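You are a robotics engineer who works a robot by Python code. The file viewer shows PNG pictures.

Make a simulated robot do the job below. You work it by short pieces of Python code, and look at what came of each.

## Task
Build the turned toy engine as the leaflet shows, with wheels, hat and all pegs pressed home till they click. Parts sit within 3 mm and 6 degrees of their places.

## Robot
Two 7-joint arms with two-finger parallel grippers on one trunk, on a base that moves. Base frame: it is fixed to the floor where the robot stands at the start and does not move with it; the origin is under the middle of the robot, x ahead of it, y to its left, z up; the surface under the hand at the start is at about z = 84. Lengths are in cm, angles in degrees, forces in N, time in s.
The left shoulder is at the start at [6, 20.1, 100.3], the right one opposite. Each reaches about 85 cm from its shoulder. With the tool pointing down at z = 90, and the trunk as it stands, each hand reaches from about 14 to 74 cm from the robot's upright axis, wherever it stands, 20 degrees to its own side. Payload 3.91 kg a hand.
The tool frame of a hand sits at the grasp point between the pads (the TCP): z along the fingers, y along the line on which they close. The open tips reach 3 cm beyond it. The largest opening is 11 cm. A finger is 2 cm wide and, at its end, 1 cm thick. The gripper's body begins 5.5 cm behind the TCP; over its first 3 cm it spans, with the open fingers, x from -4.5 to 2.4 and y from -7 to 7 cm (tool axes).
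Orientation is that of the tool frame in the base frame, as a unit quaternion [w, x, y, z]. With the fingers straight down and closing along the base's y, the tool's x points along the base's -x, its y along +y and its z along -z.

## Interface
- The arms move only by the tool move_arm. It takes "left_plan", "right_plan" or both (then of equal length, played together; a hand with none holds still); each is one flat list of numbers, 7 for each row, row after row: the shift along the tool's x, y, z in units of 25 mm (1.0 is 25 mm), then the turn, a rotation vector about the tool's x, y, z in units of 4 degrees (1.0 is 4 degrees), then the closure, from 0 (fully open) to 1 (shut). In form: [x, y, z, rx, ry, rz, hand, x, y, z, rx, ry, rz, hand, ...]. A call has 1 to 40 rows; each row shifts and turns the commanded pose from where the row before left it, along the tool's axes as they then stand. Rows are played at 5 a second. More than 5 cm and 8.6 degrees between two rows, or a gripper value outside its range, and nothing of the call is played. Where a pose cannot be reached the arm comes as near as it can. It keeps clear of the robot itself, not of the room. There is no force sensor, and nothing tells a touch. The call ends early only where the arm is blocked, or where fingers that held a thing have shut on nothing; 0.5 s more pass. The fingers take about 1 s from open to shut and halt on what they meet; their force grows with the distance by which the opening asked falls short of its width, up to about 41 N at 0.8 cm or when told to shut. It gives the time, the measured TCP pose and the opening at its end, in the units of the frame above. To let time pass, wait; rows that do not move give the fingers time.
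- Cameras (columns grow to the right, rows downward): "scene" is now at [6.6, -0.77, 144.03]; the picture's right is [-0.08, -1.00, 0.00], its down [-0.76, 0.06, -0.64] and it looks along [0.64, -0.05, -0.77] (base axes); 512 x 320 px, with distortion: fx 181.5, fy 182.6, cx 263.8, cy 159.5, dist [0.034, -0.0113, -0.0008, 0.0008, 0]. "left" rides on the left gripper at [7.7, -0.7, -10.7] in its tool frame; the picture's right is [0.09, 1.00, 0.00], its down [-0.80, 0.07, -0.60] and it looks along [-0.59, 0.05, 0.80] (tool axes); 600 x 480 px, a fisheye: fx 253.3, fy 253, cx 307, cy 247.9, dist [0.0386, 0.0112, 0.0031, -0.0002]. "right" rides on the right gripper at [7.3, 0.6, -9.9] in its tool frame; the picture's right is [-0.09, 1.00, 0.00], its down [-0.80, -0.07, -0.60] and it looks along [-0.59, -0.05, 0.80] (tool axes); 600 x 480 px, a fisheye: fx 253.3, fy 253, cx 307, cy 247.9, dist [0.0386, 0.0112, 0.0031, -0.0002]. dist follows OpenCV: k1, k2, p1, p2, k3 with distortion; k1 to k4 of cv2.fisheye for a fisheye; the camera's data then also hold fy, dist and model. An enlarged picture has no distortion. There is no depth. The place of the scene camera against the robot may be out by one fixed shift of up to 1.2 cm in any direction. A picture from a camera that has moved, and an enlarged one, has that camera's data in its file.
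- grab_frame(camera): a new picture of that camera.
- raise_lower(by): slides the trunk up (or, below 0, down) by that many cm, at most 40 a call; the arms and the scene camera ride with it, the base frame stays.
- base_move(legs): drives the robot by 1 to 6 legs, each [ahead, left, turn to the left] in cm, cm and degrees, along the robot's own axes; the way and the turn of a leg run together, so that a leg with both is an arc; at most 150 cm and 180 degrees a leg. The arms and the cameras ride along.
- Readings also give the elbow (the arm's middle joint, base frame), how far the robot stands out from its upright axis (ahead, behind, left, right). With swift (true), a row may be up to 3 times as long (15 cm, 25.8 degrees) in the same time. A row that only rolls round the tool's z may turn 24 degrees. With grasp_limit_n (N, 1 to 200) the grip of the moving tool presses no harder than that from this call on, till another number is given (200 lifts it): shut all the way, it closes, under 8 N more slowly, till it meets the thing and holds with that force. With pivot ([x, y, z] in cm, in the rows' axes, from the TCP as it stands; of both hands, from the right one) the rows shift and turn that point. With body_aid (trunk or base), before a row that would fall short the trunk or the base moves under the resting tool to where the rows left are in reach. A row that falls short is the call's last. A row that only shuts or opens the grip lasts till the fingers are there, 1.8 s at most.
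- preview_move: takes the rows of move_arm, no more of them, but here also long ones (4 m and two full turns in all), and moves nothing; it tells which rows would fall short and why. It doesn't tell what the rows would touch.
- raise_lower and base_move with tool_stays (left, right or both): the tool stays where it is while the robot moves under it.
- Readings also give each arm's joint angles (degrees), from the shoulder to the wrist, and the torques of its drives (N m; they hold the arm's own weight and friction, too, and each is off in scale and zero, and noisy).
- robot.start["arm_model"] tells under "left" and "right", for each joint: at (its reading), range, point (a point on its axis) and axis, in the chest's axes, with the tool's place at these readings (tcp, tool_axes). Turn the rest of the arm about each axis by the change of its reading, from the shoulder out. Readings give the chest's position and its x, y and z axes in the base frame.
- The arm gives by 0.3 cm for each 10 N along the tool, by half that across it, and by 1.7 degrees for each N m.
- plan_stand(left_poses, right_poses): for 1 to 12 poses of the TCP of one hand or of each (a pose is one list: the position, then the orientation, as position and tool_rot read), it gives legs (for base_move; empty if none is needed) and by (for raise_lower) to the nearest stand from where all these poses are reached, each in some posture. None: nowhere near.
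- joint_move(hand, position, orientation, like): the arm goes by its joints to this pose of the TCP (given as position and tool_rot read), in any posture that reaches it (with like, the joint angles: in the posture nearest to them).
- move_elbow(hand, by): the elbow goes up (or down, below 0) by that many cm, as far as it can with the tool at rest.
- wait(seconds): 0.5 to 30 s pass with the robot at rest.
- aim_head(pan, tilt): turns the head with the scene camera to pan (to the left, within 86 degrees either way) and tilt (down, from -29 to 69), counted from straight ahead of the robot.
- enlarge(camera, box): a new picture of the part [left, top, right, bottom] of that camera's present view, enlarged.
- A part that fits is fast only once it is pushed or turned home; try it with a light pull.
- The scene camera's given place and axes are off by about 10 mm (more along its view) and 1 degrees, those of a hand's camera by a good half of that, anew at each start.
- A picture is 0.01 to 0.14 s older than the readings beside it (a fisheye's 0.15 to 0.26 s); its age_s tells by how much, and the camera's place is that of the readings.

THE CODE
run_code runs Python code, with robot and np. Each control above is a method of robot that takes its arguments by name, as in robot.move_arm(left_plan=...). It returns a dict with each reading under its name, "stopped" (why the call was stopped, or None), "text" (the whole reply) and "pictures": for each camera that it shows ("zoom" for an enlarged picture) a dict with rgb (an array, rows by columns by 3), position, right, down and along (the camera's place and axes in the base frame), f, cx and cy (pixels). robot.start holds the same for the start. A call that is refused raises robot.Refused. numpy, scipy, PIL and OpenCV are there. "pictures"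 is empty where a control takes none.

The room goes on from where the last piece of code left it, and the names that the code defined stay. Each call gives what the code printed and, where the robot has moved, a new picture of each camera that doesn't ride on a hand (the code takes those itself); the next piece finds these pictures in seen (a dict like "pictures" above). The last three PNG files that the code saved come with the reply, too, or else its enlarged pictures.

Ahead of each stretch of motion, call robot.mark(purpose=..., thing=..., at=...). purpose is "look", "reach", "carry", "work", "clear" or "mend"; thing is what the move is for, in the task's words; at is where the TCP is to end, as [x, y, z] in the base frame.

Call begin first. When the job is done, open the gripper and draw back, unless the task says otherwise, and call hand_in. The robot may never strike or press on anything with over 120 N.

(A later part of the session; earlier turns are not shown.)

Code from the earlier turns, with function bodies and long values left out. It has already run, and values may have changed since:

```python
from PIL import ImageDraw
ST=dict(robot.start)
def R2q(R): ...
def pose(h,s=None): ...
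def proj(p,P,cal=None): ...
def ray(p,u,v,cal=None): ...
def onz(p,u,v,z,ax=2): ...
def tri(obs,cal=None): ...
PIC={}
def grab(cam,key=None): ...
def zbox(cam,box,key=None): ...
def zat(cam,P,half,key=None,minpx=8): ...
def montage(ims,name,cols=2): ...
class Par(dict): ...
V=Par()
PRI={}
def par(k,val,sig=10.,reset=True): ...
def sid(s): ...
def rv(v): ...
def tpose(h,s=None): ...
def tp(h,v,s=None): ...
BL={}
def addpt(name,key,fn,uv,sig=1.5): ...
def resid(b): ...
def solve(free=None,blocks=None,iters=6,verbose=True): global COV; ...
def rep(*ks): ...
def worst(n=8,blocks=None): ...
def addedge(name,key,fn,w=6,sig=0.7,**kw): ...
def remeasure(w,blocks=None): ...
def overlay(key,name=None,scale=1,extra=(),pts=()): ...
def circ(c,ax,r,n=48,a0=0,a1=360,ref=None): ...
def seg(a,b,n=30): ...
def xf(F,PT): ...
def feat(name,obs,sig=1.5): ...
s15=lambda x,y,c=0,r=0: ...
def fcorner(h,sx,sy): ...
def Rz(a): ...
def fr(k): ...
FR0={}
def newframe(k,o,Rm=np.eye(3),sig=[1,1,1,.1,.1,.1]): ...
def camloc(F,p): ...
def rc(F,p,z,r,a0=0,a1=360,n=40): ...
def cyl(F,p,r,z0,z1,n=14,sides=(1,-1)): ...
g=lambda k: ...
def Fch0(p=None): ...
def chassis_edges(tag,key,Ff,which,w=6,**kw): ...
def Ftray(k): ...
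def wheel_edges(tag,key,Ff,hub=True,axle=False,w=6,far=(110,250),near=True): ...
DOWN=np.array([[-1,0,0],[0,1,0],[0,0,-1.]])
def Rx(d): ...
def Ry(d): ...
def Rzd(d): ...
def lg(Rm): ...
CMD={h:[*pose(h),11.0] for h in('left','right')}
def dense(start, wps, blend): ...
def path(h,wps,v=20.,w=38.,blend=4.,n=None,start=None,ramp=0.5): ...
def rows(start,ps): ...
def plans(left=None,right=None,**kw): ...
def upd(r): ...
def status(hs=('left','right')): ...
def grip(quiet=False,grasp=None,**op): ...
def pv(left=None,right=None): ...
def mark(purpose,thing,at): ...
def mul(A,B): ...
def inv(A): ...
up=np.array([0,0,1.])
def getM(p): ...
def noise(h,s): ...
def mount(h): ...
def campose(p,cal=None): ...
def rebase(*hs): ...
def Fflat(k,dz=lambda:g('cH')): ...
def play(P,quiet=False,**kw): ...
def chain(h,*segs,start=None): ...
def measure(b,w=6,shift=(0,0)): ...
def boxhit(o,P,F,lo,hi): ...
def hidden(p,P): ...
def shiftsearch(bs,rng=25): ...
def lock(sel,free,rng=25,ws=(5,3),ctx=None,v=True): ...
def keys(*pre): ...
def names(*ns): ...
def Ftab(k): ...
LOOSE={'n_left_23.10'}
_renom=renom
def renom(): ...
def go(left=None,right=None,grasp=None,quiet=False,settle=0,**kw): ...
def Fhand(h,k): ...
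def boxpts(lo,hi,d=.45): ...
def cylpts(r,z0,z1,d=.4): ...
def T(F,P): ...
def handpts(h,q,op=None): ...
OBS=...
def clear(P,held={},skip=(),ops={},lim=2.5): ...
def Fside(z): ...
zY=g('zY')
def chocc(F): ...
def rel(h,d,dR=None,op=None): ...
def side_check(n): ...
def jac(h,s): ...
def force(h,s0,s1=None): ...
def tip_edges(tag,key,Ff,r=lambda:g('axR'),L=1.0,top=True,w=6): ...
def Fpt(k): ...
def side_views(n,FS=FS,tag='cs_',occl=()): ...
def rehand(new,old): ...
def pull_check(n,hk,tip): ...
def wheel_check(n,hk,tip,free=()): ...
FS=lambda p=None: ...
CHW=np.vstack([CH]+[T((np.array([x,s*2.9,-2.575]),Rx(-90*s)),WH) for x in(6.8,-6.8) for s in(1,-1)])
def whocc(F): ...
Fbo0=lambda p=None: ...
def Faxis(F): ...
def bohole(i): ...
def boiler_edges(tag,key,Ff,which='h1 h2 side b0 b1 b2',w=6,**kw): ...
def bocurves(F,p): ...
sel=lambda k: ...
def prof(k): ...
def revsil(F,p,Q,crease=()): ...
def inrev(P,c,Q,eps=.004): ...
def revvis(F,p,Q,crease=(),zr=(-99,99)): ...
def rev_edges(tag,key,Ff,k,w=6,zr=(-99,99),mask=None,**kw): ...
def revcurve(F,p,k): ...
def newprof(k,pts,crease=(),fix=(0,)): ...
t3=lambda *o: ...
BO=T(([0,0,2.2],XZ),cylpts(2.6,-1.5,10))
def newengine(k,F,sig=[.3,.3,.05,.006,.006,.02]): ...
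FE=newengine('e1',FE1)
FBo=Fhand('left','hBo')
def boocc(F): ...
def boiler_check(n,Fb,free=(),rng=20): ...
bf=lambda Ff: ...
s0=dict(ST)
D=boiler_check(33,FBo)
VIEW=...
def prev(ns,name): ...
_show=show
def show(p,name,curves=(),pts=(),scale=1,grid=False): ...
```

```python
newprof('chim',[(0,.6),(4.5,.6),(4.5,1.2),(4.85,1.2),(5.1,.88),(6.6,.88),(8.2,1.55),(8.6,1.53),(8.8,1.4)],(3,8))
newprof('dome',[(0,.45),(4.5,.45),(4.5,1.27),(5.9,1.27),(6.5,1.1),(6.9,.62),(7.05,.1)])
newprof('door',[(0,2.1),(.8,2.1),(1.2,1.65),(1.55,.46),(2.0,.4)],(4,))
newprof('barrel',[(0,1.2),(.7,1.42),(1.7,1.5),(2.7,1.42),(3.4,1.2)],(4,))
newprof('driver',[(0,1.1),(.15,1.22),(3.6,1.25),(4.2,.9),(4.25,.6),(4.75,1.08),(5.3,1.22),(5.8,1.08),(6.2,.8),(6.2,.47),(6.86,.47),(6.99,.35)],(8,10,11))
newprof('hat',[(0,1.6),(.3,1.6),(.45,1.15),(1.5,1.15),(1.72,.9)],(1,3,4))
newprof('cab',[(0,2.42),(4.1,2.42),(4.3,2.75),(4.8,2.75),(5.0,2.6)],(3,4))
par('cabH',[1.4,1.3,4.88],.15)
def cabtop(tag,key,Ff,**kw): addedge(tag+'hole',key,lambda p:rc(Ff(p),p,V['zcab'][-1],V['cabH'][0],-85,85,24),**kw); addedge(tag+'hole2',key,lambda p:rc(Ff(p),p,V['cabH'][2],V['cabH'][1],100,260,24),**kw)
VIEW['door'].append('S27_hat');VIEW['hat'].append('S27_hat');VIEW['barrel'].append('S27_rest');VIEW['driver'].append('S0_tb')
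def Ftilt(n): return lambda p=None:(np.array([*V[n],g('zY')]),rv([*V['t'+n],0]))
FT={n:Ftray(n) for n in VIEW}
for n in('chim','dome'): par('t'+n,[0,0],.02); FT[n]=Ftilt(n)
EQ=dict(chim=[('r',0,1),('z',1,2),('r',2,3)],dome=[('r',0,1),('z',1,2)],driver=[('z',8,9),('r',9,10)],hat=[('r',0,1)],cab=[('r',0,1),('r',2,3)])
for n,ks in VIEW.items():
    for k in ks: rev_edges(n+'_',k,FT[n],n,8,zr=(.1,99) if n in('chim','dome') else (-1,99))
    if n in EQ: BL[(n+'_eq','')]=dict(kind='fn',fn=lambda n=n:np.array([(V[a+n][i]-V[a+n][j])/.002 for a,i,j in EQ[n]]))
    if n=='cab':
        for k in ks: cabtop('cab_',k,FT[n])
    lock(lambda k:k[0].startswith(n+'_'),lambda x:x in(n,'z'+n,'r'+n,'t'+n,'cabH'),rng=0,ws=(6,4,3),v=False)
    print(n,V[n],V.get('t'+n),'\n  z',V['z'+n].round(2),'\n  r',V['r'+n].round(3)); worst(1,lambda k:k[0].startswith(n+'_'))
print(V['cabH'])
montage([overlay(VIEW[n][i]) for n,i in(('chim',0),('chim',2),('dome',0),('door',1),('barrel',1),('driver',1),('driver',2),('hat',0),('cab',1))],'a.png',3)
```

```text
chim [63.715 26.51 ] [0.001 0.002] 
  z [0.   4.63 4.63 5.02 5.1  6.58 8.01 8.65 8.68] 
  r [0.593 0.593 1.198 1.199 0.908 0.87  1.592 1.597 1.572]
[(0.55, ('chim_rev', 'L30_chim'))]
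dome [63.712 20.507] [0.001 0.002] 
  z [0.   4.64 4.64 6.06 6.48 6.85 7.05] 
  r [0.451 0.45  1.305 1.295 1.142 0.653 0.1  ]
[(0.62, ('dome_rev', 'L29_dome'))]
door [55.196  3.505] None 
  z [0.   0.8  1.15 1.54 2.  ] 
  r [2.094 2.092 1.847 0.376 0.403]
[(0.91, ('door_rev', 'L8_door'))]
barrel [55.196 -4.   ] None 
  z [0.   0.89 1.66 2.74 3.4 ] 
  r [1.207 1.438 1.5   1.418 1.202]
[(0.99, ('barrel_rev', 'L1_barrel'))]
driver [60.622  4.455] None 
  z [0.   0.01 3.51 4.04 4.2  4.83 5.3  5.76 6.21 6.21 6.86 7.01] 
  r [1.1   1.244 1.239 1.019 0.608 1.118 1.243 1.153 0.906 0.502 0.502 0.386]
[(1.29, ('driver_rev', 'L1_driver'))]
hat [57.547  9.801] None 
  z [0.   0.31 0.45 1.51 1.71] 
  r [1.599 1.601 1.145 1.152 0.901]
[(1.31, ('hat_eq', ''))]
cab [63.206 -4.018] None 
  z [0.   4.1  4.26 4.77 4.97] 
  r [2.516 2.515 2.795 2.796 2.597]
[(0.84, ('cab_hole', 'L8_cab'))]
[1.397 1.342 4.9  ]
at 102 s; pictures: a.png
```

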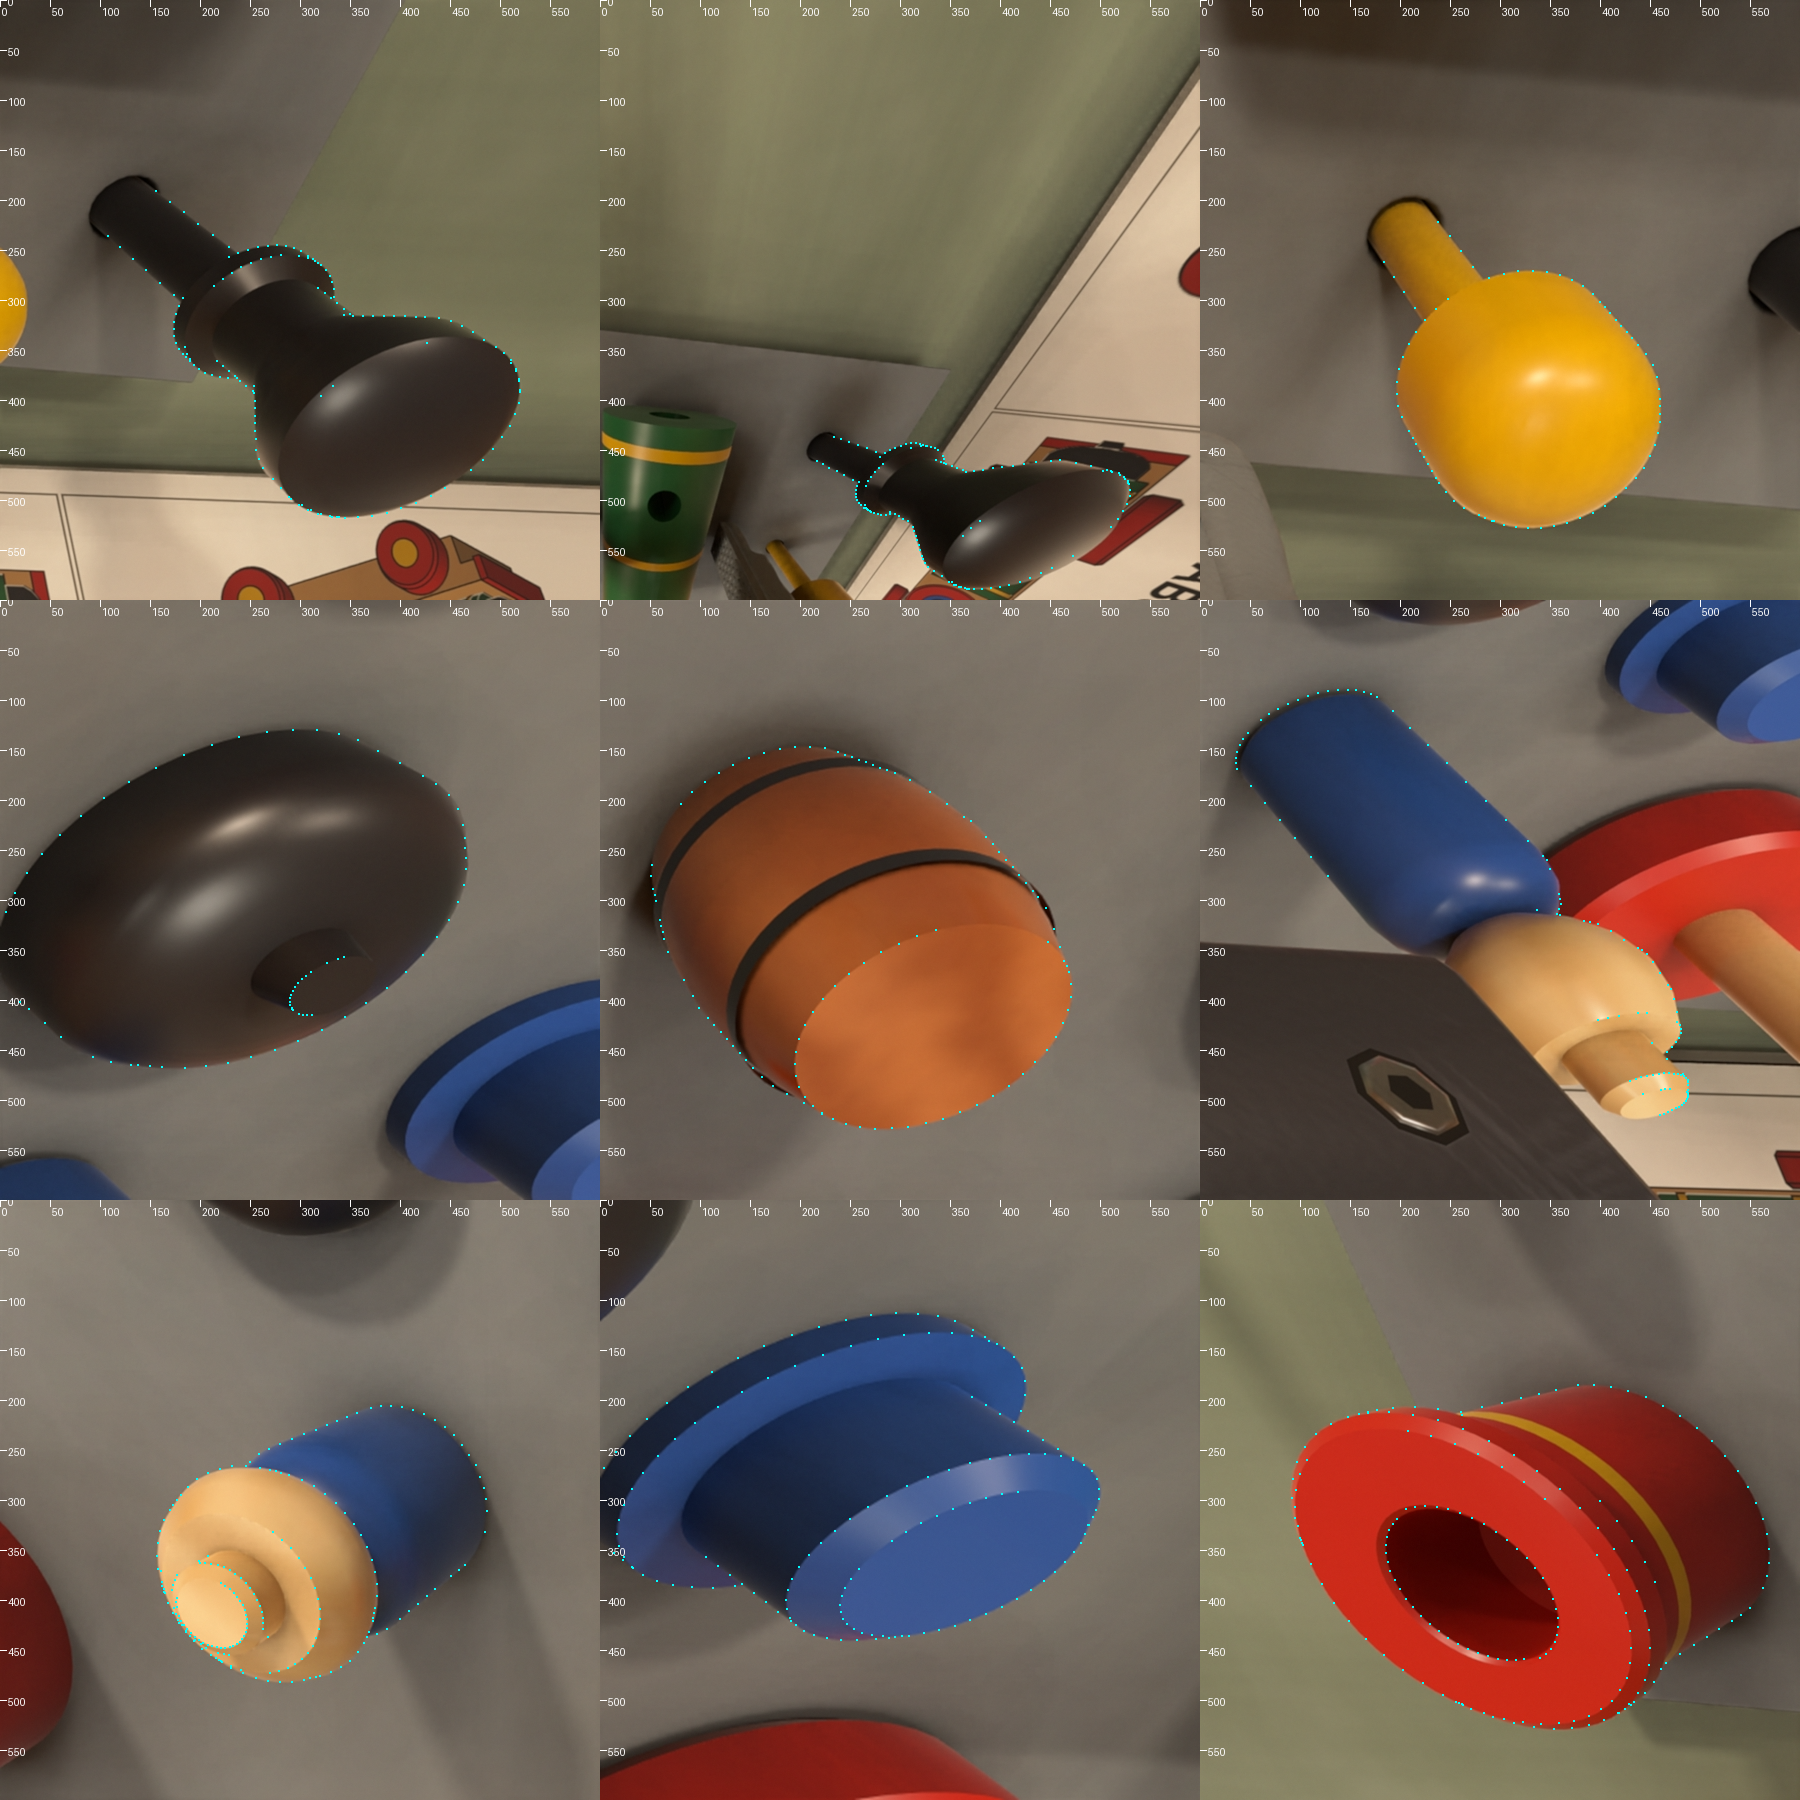

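```python
def revpts(n,peg=None):
    Q=prof(n); zs=np.linspace(Q[0,0],Q[-1,0],int((Q[-1,0]-Q[0,0])/.3)+2); zz=np.maximum.accumulate(Q[:,0])+np.arange(len(Q))*1e-6
    o=[circ([0,0,z],[0,0,1],r,max(6,int(r*18)))[0] for z,r in list(zip(zs,np.interp(zs,zz,Q[:,1])))+list(Q)]+[cylpts(Q[-1,1],Q[-1,0]-.01,Q[-1,0])]
    if peg: o.append(cylpts(peg[0],-peg[1],0))
    return np.vstack(o)
for n in VIEW: OBS[n]=revpts(n)+[*V[n],zY]
OBS['engine']=T(FE(),np.vstack([CHW,BO]))
gc=np.array([*V['chim'],zY+10.0])+[.015,-.01,0]; c=CMD['left']
P=plans(left=[(c[0]+6*up,c[1],7.4),(gc+[-4,-3,5.5],Rzd(-6)@DOWN,5.2),(gc+3.6*up,DOWN,5.0),(gc,DOWN,5.0)],v=17,blend=[2,3,1.5]); o=clear(P); assert min(v[0] for v in o.values())>.55
mark('reach','chimney',gc); play({'left':P['left']+[P['left'][-1]]*2})
zat('left',[*V['chim'],91.5],3.6,'L34_chim'); zat('left',[*V['dome'],89.5],4,'L34_dome'); zat('left',[*V['hat'],86.7],2.3,'L34_hat')
for n in('chim','dome','hat'): rev_edges(n+'_','L34_'+n,FT[n],n,zr=(.1,99))
newframe('be',*D,[.1,.1,.01,.003,.002,.01]); V['be'][2]=0; PRI['be'][0][2]=0; FR0['be']=np.eye(3)
FE=newengine('e2',FE(),[.2,.2,.03,.003,.003,.01]); FBe=lambda p=None,FE=FE:mul(FE(),fr('be'))
F=FE(); n=34
zat('scene',T(F,[1,0,1.5]),8.5,f'S{n}_e'); zat('right',T(F,[3,0,3]),5,f'R{n}_F'); zat('right',T(F,[-7,0,0]),5,f'R{n}_B'); zat('scene',[58,2,88],7,f'S{n}_rest')
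chassis_edges('e_',f'S{n}_e',FE,'h3 h4 tB'); chassis_edges('e_',f'R{n}_B',FE,'h3 h4 tR tL tB')
boiler_edges('bo_',f'S{n}_e',FBe,'h1 h2 b0 b1 b2 F B'); boiler_edges('bo_',f'R{n}_F',FBe,'h1 h2 side b1 b2 B')
for m in('door','barrel','hat'): rev_edges(m+'_',f'S{n}_rest',FT[m],m)
renom(); lock(keys('L34','R34','S34'),names('be','e2'),rng=20); rep('be','e2'); print(tpose('left')[0]-gc)
montage([overlay(k) for k in('L34_chim','L34_dome','R34_F','S34_e')],'a.png')
```

```text
rows 20 near: {('left', 'engine'): (1.08, 0), ('left', 'chim'): (0.9, 18), ('left', 'dome'): (1.33, 19)}
t 106.5
left p [63.87 26.44 96.11] err [ 0.14  -0.06   0.179] rot err [ 0.    0.   -0.34] open 5.1 q [4.1, 52.1, 10.3, 44.2, -28.3, 85.4, 4.6]
[(('chim', 'L34_chim'), (2, 6)), (('dome', 'L34_dome'), (1, 6)), (('hat', 'L34_hat'), (-1, 7)), (('e', 'S34_e'), (0, -1)), (('e', 'R34_B'), (-3, -2)), (('bo', 'S34_e'), (2, -1)), (('bo', 'R34_F'), (-2, 1)), (('door', 'S34_rest'), (0, 0)), (('barrel', 'S34_rest'), (0, 0)), (('hat', 'S34_rest'), (0, 0))]
rms 0.58 n 30 it 2
[(0.66, ('bo_h2', 'R34_F')), (0.55, ('bo_b2-1', 'R34_F')), (0.49, ('bo_side', 'R34_F')), (0.48, ('e_h4', 'R34_B'))]
be [-0.113  0.049 -0.001 -0.001 -0.    -0.001] +- [0.012 0.008 0.008 0.002 0.001 0.001]
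e2 [ 44.061 -21.156  89.152  -0.001  -0.001  -0.   ] +- [0.024 0.017 0.022 0.001 0.002 0.001]
[ 0.08  -0.095  0.149]
at 107 s; pictures: scene, a.png
```

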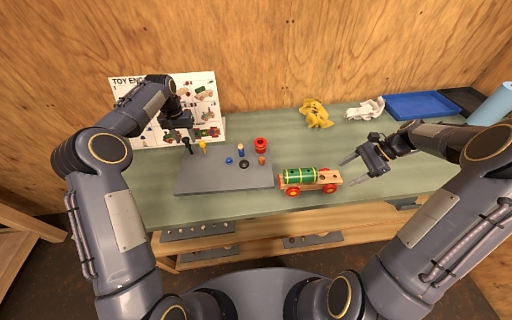

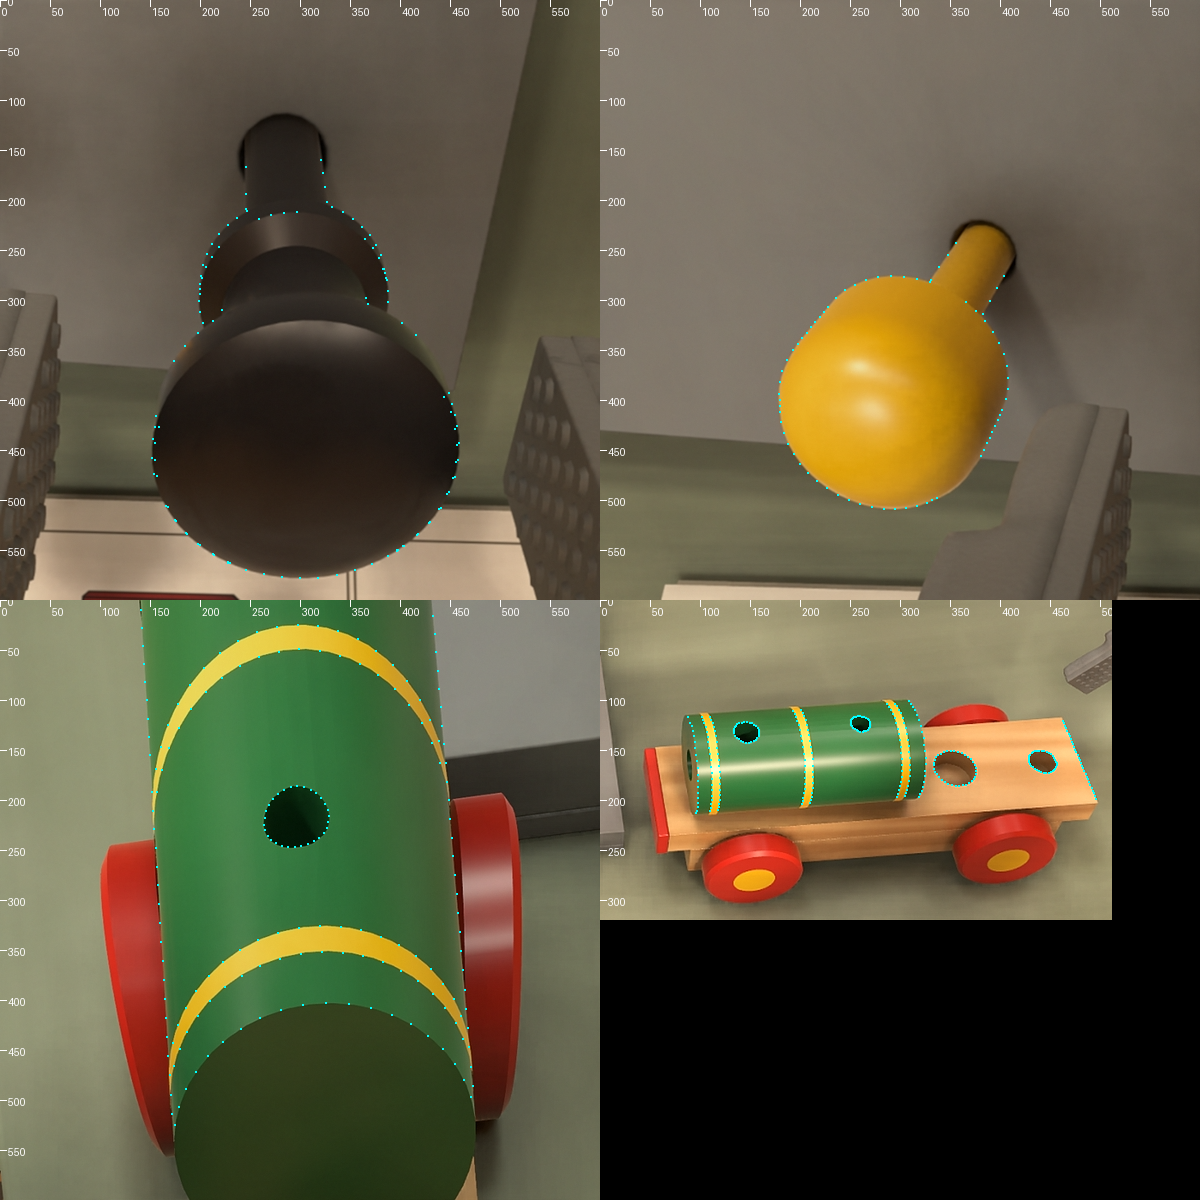

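```python
def take(h,n,hk,sig=[.1,.1,.1,.03,.03,1e-6]):
    Gm=mul(inv(tpose(h)),FT[n]()); o=Gm[0].copy(); o[1]=0; newframe(hk,o,Gm[1],sig); OBS.pop(n,None); return Fhand(h,hk)
Fc=take('left','chim','hC'); grip(left=0,quiet=True); print(ST['left_opening']); assert 2.8<ST['left_opening']<3.4
H1=T(FBe(),[V['hX'][0],0,4.81]); hov=H1+[V['hC'][0],0,V['hC'][2]+1.4+.8]
P=plans(left=[(gc+4.5*up,DOWN,0),(gc+[-7,-4,7],DOWN,0),(hov+1.6*up,DOWN,0),(hov,DOWN,0)],v=16,blend=[2,4,3]); o=clear(P,{'left':(fr('hC'),revpts('chim',(.6,1.7)))}); assert min(v[0] for k,v in o.items() if k[1] not in('tray','table'))>.4
mark('carry','chimney',hov); play({'left':P['left']+[P['left'][-1]]*2})
def engine_views(n,occl=(),cams='SR'):
    F=FE()
    zat('scene',T(F,[1,0,2.5]),8.8,f'S{n}_e'); PIC[f'S{n}_e']['occl']=list(occl)
    chassis_edges('e_',f'S{n}_e',FE,'h3 h4 tB'); boiler_edges('bo_',f'S{n}_e',FBe,'b0 b1 b2 F B')
    zat('right',T(F,[4,0,4]),5,f'R{n}_F'); zat('right',T(F,[-7,0,0]),5,f'R{n}_B'); PIC[f'R{n}_F']['occl']=list(occl)
    chassis_edges('e_',f'R{n}_B',FE,'h3 h4 tR tL tB'); boiler_edges('bo_',f'R{n}_F',FBe,'h2 side b1 b2 B')
n=35; C=Fc({'st':ST}); oc=[(C,[-.7,-.7,-1.7],[.7,.7,4.6]),(C,[-1.65,-1.65,4.5],[1.65,1.65,8.8])]
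engine_views(n,oc)
zat('left',T(C,[0,0,1.5]),4.2,'L35_c'); zat('right',T(C,[0,0,0]),3,'R35_c'); zat('scene',T(C,[0,0,1.5]),4.2,'S35_c'); zat('left',T(FE(),[4.5,0,4]),6.5,'L35_bo')
montage([show(PIC[k],None,curves=[revcurve(C,PIC[k],'chim'),xf(FBe(),bohole(0))[0],rc(C,PIC[k],-1.4,.5)[0]],grid=True) for k in('L35_c','R35_c','S35_c','L35_bo')],'a.png')
```

```text
3.07
rows 19 near: {('left', 'dome'): (2.45, 0), ('left_held', 'table'): (0.67, 0), ('left_held', 'tray'): (0.19, 0), ('left_held', 'engine'): (0.51, 18)}
t 112.1
left p [ 44.06 -13.97 106.28] err [-0.052 -0.006 -0.027] rot err [ 0.11  0.11 -0.34] open 3.07 q [-40.2, 50.8, 15.7, 55.7, -24.4, 91.3, 54.6]
Traceback (most recent call last):
  File "code60", line 16, in <module>
    zat('left',T(C,[0,0,1.5]),4.2,'L35_c'); zat('right',T(C,[0,0,0]),3,'R35_c'); zat('scene',T(C,[0,0,1.5]),4.2,'S35_c'); zat('left',T(FE(),[4.5,0,4]),6.5,'L35_bo')
                                            ~~~^^^^^^^^^^^^^^^^^^^^^^^^^^^^^^^^
  File "code8", line 66, in zat
    return zbox(cam,[max(0,uv[0]-w),max(0,uv[1]-h),min(W,uv[0]+w),min(H,uv[1]+h)],key)
  File "code8", line 56, in zbox
    p=dict(robot.enlarge(camera=cam,box=[int(round(b)) for b in box])['pictures']['zoom']); p['cam']=cam; p['st']={k:v for k,v in ST.items() if k not in('pictures','text')}
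           ~~~~~~~~~~~~~^^^^^^^^^^^^^^^^^^^^^^^^^^^^^^^^^^^^^^^^^^^^^
Refused: -9 is not a number from 0 to 480
at 112 s; pictures: scene, 606_zoom.png, 608_zoom.png, 610_zoom.png
```

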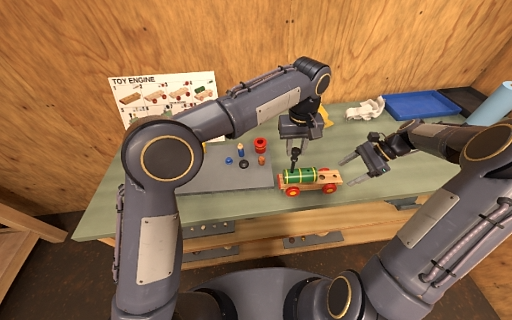

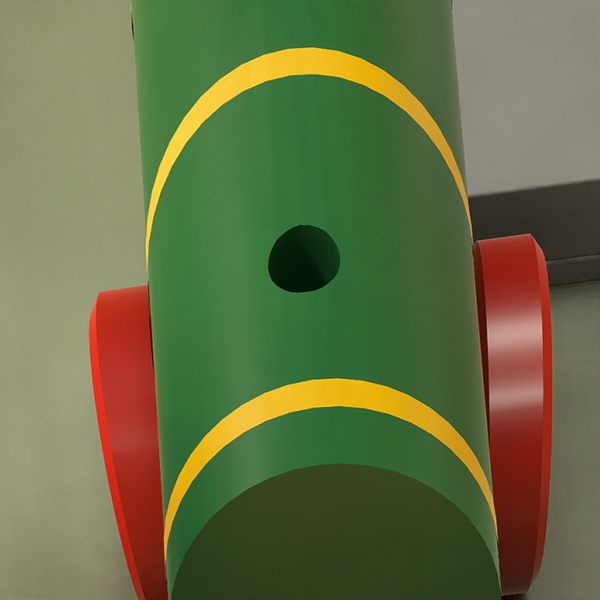

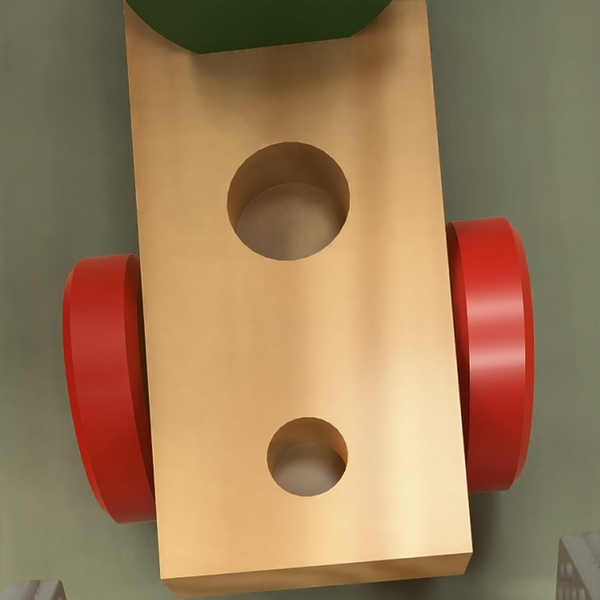

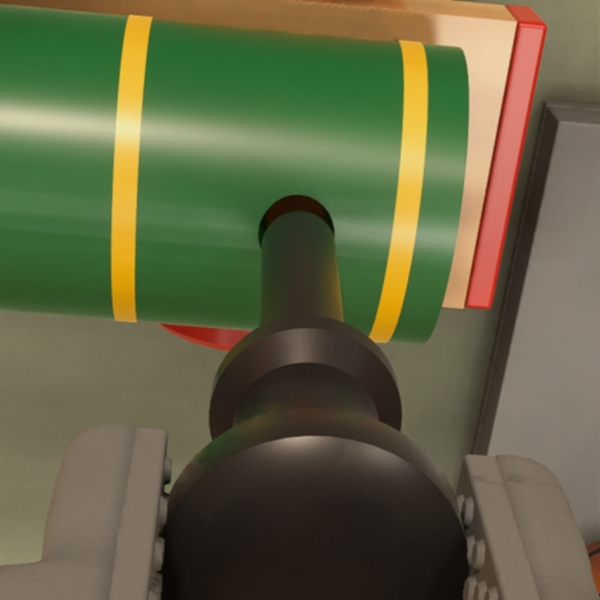

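```python
zat('scene',T(C,[0,0,2.5]),5,'S35_c'); zat('left',T(FE(),[4.5,0,4]),6.5,'L35_bo'); PIC['L35_bo']['occl']=oc
par('pegchim',1.25,.3)
def peg_edges(tag,key,Ff,n,r,z1=0):
    addedge(tag+'pegend',key,lambda p:rc(Ff(p),p,-g('peg'+n),r(),-75,75,16),thr=3); addedge(tag+'pegside',key,lambda p:cyl(Ff(p),p,r(),-g('peg'+n),z1,8),thr=3)
for k in('L35_c','S35_c'): rev_edges('hC_',k,Fc,'chim',zr=(.1,99)); peg_edges('hC_',k,Fc,'chim',lambda:V['rchim'][0])
boiler_edges('bo_','L35_bo',FBe,'h2 side b0 b1 b2 F'); addedge('bo_h1','L35_c',lambda p:xf(FBe(),bohole(0)),mask=lambda uv:uv[:,1]<225); addedge('e_bf','L35_bo',bf(FE))
renom(); lock(keys('L35','R35','S35'),names('hC','pegchim'),rng=12); rep('hC','pegchim')
def off(Fp,z,P): return T(Fp,[0,0,z])-P
C=Fc({'st':ST}); print('tip - boiler hole',off(C,-g('pegchim'),H1),'axis',C[1][:,2],'tool-cmd',tpose('left')[0]-CMD['left'][0], 'chassis hole - boiler hole',T(FE(),[V['hX'][0],0,4.81])-H1)
z=zat('scene',H1+.5*up,2.5); z2=zat('left',H1+.3*up,1.5)
montage([overlay(k) for k in('L35_c','S35_c','L35_bo')]+[show(z,None),show(z2,None)],'a.png',3)
```

```text
[(('e', 'S35_e'), (-1, -1)), (('bo', 'S35_e'), (0, 0)), (('e', 'R35_B'), (-4, -6)), (('bo', 'R35_F'), (-6, -12)), (('hC', 'L35_c'), (2, -8)), (('hC', 'S35_c'), (1, 1)), (('bo', 'L35_bo'), (4, -3)), (('bo', 'L35_c'), (6, -5)), (('e', 'L35_bo'), (-1, 2))]
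rms 0.75 n 25 it 5
[(3.61, ('e_bf', 'L35_bo')), (1.17, ('hC_rev', 'L35_c')), (0.95, ('bo_side', 'L35_bo')), (0.9, ('bo_F', 'L35_bo'))]
hC [ 0.16   0.086 10.189 -0.012 -0.005  0.   ] +- [0.008 0.003 0.02  0.    0.001 0.   ]
pegchim [1.327] +- [0.024]
tip - boiler hole [-0.025  0.015  0.723] axis [-0.003 -0.015  1.   ] tool-cmd [ 0.046 -0.142 -0.11 ] chassis hole - boiler hole [ 0.041  0.115 -0.002]
at 112 s; pictures: a.png
```

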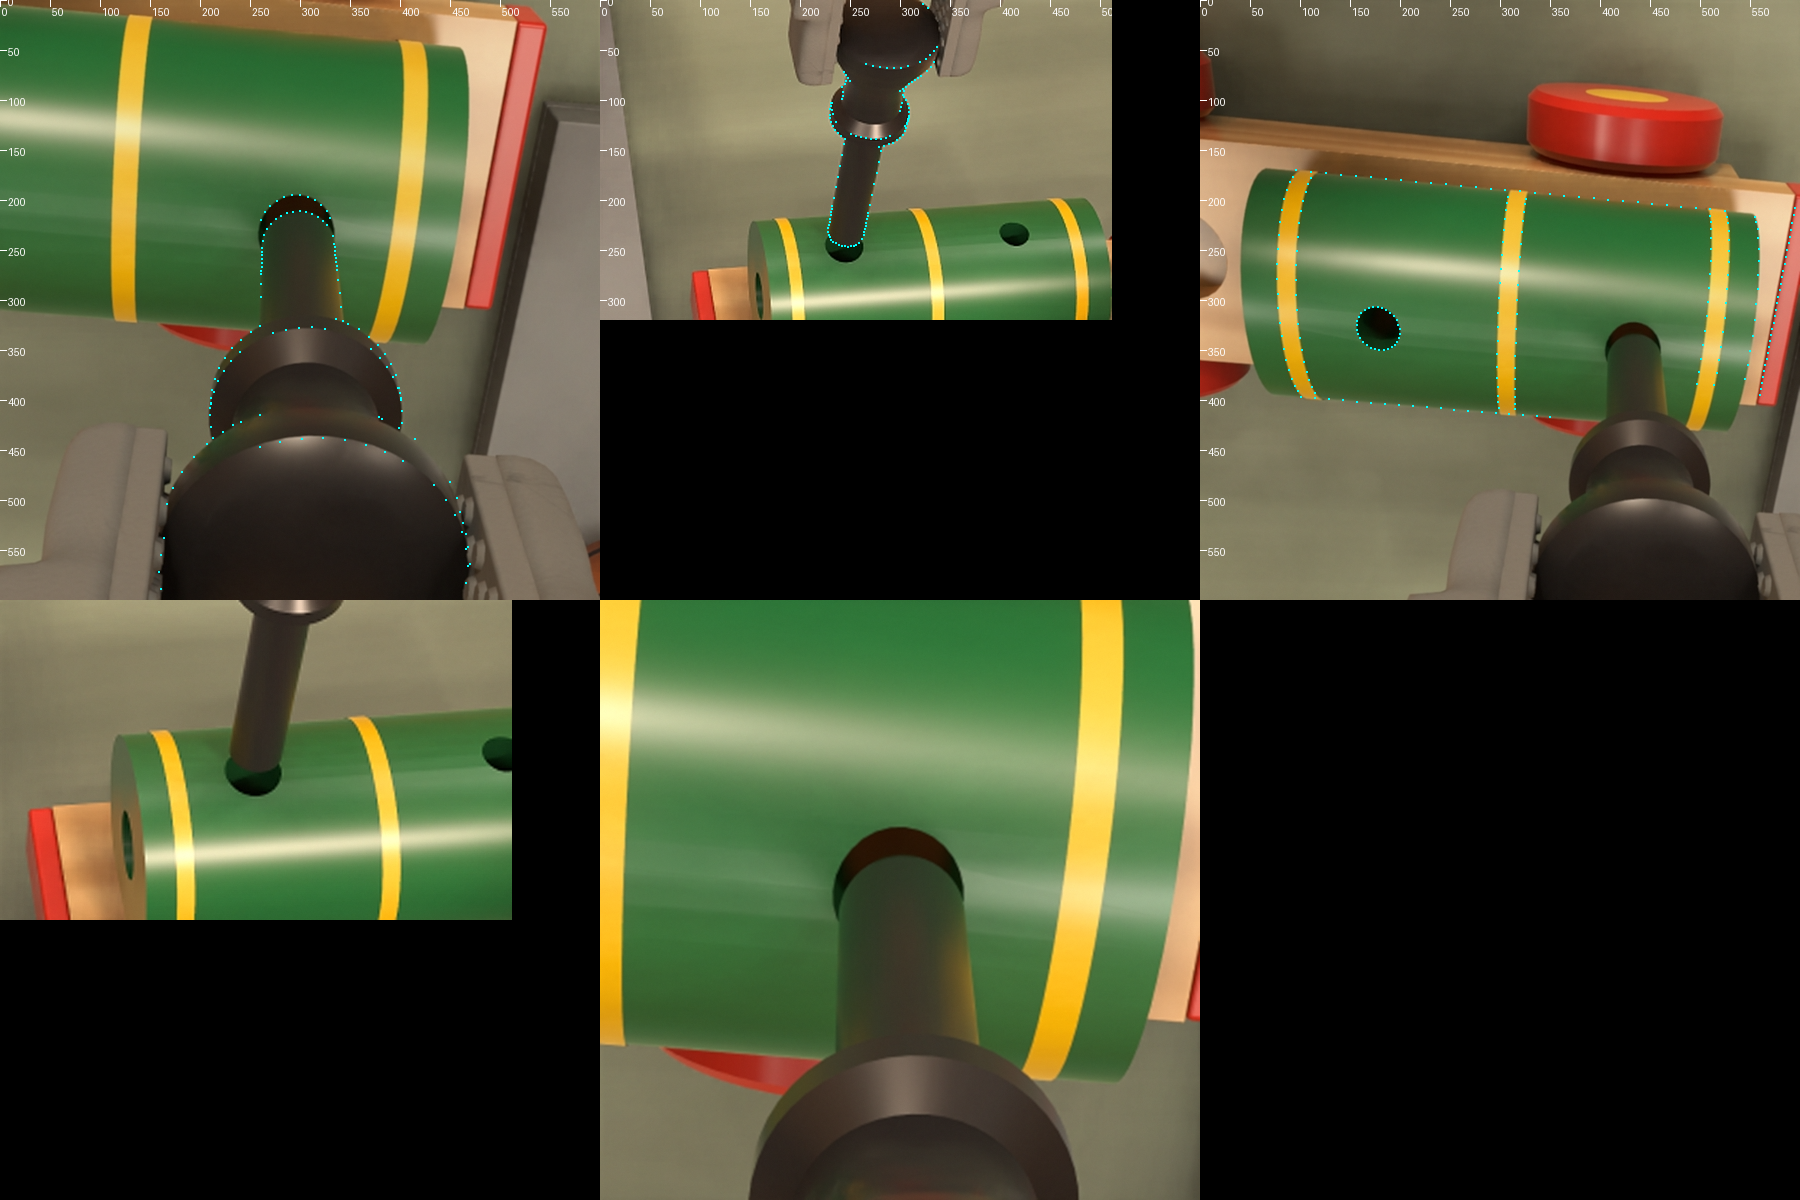

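```python
s0=dict(ST); mark('work','chimney',CMD['left'][0]-6.7*up)
go(left=[rel('left',[.02,.07,-.4],Rx(-.8)),rel('left',[.02,.07,-1.6],Rx(-.8))],v=2,ramp=.2,blend=.2,settle=1); print('force',force('left',s0))
def peg_check(n,Fp,name,hk,i,free=(),rng=12):
    C=Fp({'st':ST}); oc=[(C,[-.7,-.7,-1.7],[.7,.7,4.6]),(C,[-1.65,-1.65,4.5],[1.65,1.65,8.8])]+EXTRA()
    engine_views(n,oc); zc=(T(FBe(),[0,0,4.81])-C[0])[2]
    zat('left',T(C,[0,0,max(zc,0)/2+2.3]),4.2,f'L{n}_c'); zat('scene',T(C,[0,0,max(zc,0)/2+3]),4.5,f'S{n}_c'); zat('left',T(FE(),[5.5,0,4]),6.5,f'L{n}_bo'); PIC[f'L{n}_bo']['occl']=oc
    for k in(f'L{n}_c',f'S{n}_c'): rev_edges(hk+'_',k,Fp,name,zr=(max(zc+.3,.1),99))
    boiler_edges('bo_',f'L{n}_bo',FBe,'side b0 b1 b2 F'); addedge('e_bf',f'L{n}_bo',bf(FE))
    renom(); lock(keys(f'L{n}',f'R{n}',f'S{n}'),names(hk,*free),rng=rng); rep(hk,*free)
    C=Fp({'st':ST}); print('tip - chassis hole',off(C,-g('peg'+name),T(FE(),[V['hX'][i],0,0])),'shoulder - boiler top',off(C,V['z'+name][1],T(FBe(),[V['hX'][i],0,4.81])),'axis',C[1][:,2],'tool-cmd',tpose('left')[0]-CMD['left'][0])
    montage([overlay(k) for k in(f'L{n}_c',f'S{n}_c',f'L{n}_bo',f'S{n}_e')],'a.png')
EXTRA=lambda:[]
def again(new,old,sig): FR0[new]=FR0[old]; par(new,V[old],sig)
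def fresh(n,be_sig=[.1,.1,.01,.003,.002,.01]):
    global FE,FBe,EK,BK
    ek,bk=f'e{n}',f'be{n}'; again(ek,EK,[.3,.3,.03,.003,.003,.02]); again(bk,BK,be_sig); EK,BK=ek,bk
    FE=lambda p=None:fr(ek); FBe=lambda p=None:mul(fr(ek),fr(bk)); return ek,bk
EK,BK='e2','be'
again('hC36','hC',[.1,.1,.2,.02,.02,1e-6]); peg_check(36,Fhand('left','hC36'),'chim','hC36',0,fresh(36))
```

```text
t 113.6
left p [ 44.34 -14.01 104.73] err [ 0.208 -0.116  0.023] rot err [ 0.11 -0.35 -0.34] open 3.07 q [-39.2, 50.3, 15.7, 59.0, -24.2, 87.8, 55.0]
force [ 0.2  0.2 -0.2]
[(('e', 'S36_e'), (1, 1)), (('bo', 'S36_e'), (0, -1)), (('e', 'R36_B'), (-5, -5)), (('bo', 'R36_F'), (-6, -11)), (('hC36', 'L36_c'), (0, 0)), (('hC36', 'S36_c'), (1, 3)), (('bo', 'L36_bo'), (-3, 5)), (('e', 'L36_bo'), (-9, 11))]
rms 0.65 n 36 it 2
[(1.14, ('bo_side', 'L36_bo')), (1.03, ('e_bf', 'L36_bo')), (0.88, ('bo_h2', 'R36_F')), (0.72, ('bo_F', 'L36_bo'))]
hC36 [ 0.125  0.07  10.17  -0.01  -0.012  0.   ] +- [0.01  0.006 0.019 0.001 0.001 0.   ]
e36 [ 44.075 -21.189  89.132  -0.003  -0.001  -0.   ] +- [0.03  0.029 0.021 0.001 0.002 0.001]
be36 [-0.067  0.047 -0.006 -0.001 -0.004 -0.004] +- [0.009 0.008 0.008 0.002 0.001 0.001]
tip - chassis hole [ 0.097 -0.114  4.145] shoulder - boiler top [ 0.043 -0.033  5.265] axis [-0.013  0.001  1.   ] tool-cmd [ 0.114 -0.08   0.046]
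at 114 s; pictures: scene, a.png
```

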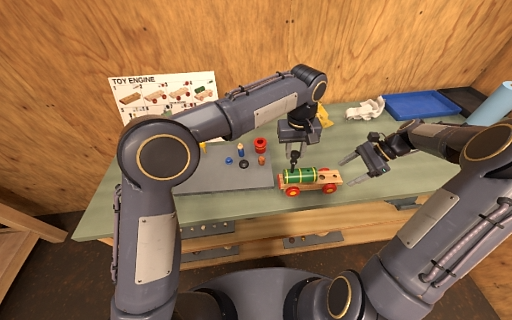

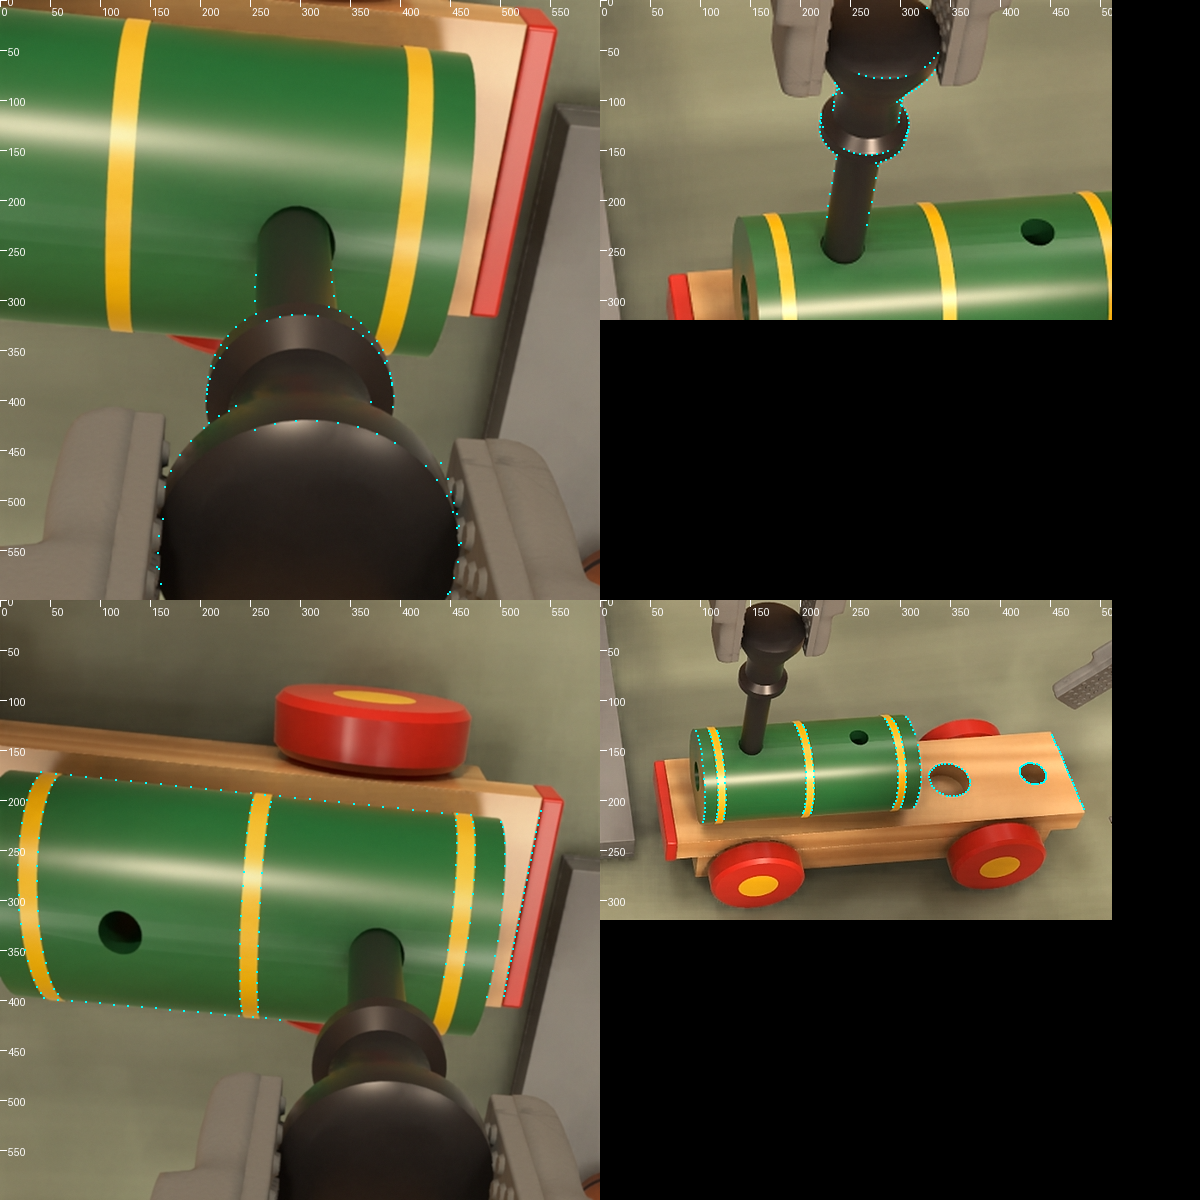

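```python
go(left=[rel('left',[-.04,.1,-2],Ry(.25)),rel('left',[-.04,.1,-4.6],Ry(.25))],v=3,ramp=.3,blend=.5,settle=1); print('force',force('left',s0))
again('hC37','hC36',[.1,.1,.2,.02,.02,1e-6]); peg_check(37,Fhand('left','hC37'),'chim','hC37',0,fresh(37))
```

```text
t 116.3
left p [ 44.27 -13.95 100.28] err [ 0.178 -0.156  0.173] rot err [ 0.23 -0.02 -0.35] open 3.07 q [-37.0, 51.7, 16.4, 65.1, -25.5, 81.0, 56.5]
force [0.5 1.1 1. ]
[(('e', 'S37_e'), (1, 0)), (('bo', 'S37_e'), (1, 0)), (('e', 'R37_B'), (-7, -8)), (('bo', 'R37_F'), (-9, 8)), (('hC37', 'L37_c'), (-1, 1)), (('hC37', 'S37_c'), (0, 4)), (('bo', 'L37_bo'), (-3, 2)), (('e', 'L37_bo'), (-7, 10))]
rms 0.96 n 36 it 4
[(2.65, ('bo_side', 'R37_F')), (2.42, ('e_h3', 'R37_B')), (2.24, ('bo_b21', 'R37_F')), (1.55, ('bo_h2', 'R37_F'))]
hC37 [ 0.105  0.08  10.107 -0.013 -0.017  0.   ] +- [0.011 0.01  0.012 0.001 0.002 0.   ]
e37 [ 44.018 -21.146  89.155  -0.014   0.003   0.   ] +- [0.029 0.028 0.021 0.001 0.002 0.001]
be37 [-0.13   0.08  -0.049  0.005 -0.014 -0.003] +- [0.009 0.01  0.009 0.002 0.001 0.001]
tip - chassis hole [ 0.056 -0.08  -0.322] shoulder - boiler top [0.008 0.027 0.764] axis [-0.01  -0.004  1.   ] tool-cmd [ 0.118 -0.14   0.056]
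at 116 s; pictures: scene, a.png
```

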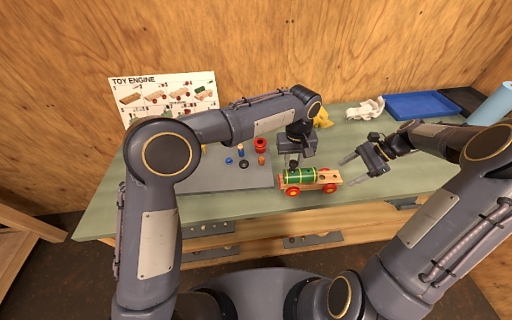

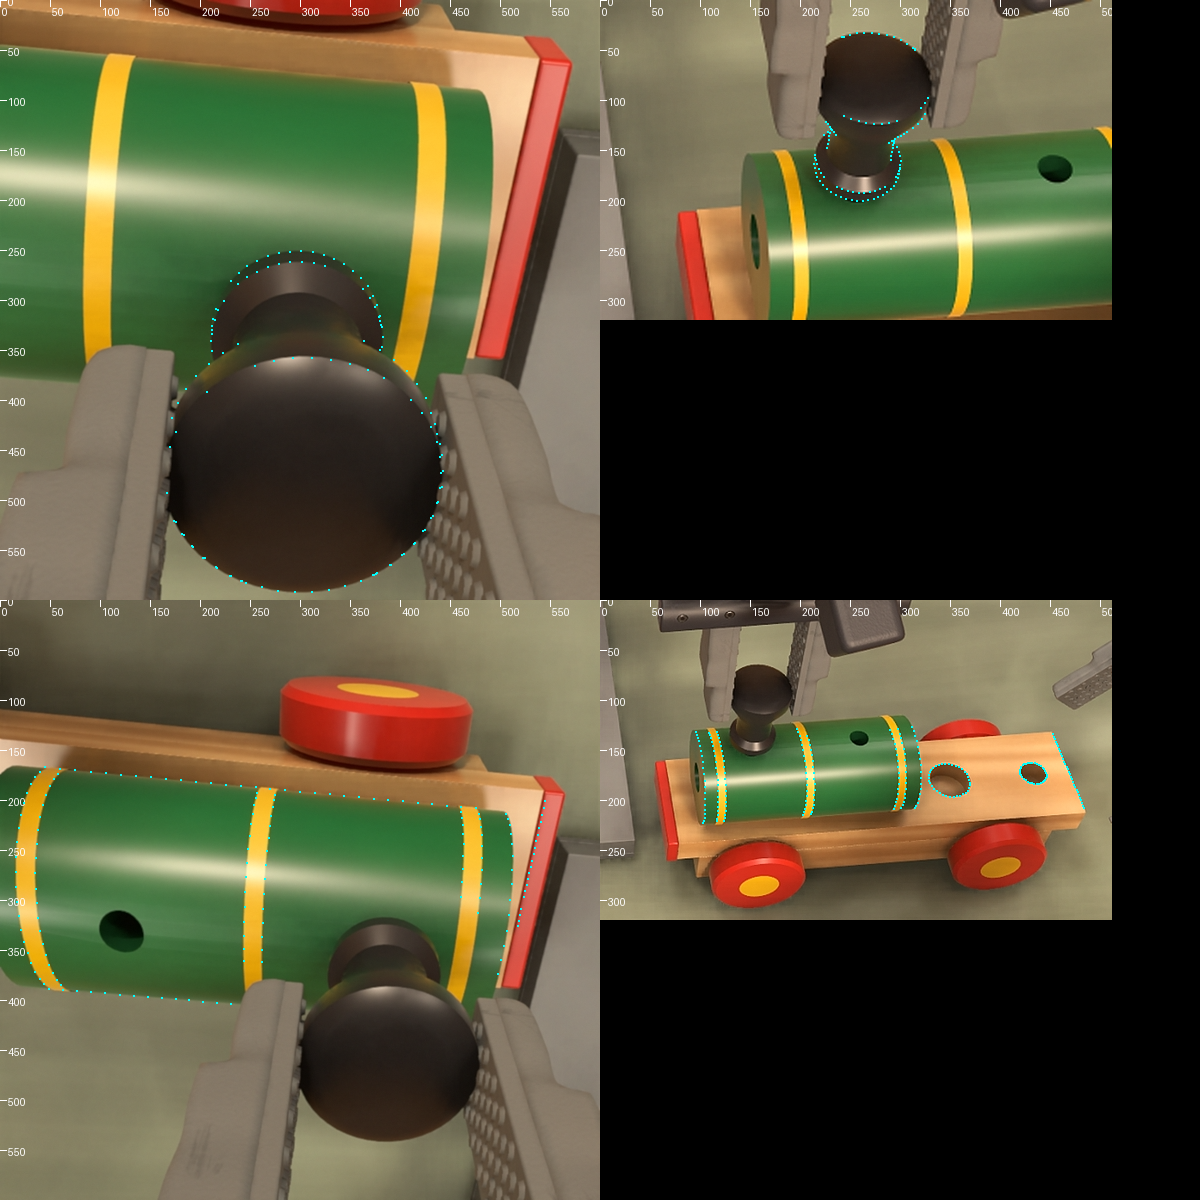

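```python
LAST={'right':tpose('right',PIC['R36_B']['st'])}
STILL={}
def still(h):
    p,Rm=pose(h); k='n_%s_%s'%(h,sid(ST)); noise(h,ST); v=np.r_[LAST[h][0]-p,lg(LAST[h][1]@Rm.T)]; V[k]=v.copy(); STILL[k]=(v,np.array([.03]*3+[.0008]*3))
def renom():
    _renom()
    for k in LOOSE: PRI[k]=(PRI[k][0],np.array([.1,.1,.5,.003,.003,.003]))
    PRI.update(STILL)
for k in [k for k in BL if keys('L37','R37','S37')(k)]: BL.pop(k)
EK,BK='e36','be36'
go(left=[rel('left',[0,.04,-1.85])],v=1.6,ramp=.2,settle=1); print('force',force('left',s0))
still('right'); again('hC38','hC36',[.1,.1,.3,.02,.02,1e-6]); peg_check(38,Fhand('left','hC38'),'chim','hC38',0,fresh(38))
```

```text
t 117.9
left p [ 44.16 -13.81  99.47] err [ 0.068 -0.056  1.213] rot err [-0.23 -0.48 -0.34] open 3.07 q [-36.6, 51.6, 16.1, 66.7, -25.7, 79.1, 56.7]
force [ 2.3  0.1 25.6]
[(('e', 'S38_e'), (-1, 0)), (('bo', 'S38_e'), (-1, 0)), (('e', 'R38_B'), (0, 0)), (('bo', 'R38_F'), (-1, -4)), (('hC38', 'L38_c'), (-1, 1)), (('hC38', 'S38_c'), (0, 0)), (('bo', 'L38_bo'), (2, -2)), (('e', 'L38_bo'), (-5, 1))]
rms 0.66 n 36 it 2
[(0.96, ('e_bf', 'L38_bo')), (0.88, ('bo_h2', 'R38_F')), (0.71, ('bo_side', 'L38_bo')), (0.66, ('bo_b2-1', 'R38_F'))]
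hC38 [ 0.089  0.077 10.105 -0.013 -0.019  0.   ] +- [0.015 0.011 0.011 0.002 0.002 0.   ]
e38 [ 44.078 -21.204  89.133  -0.007  -0.002   0.001] +- [0.025 0.024 0.019 0.001 0.002 0.001]
be38 [ 0.009  0.062 -0.005 -0.001 -0.006 -0.002] +- [0.009 0.008 0.008 0.002 0.001 0.001]
tip - chassis hole [ 0.097  0.042 -1.038] shoulder - boiler top [0.036 0.05  0.07 ] axis [-0.02   0.004  1.   ] tool-cmd [ 0.109 -0.021  1.216]
at 118 s; pictures: scene, a.png
```

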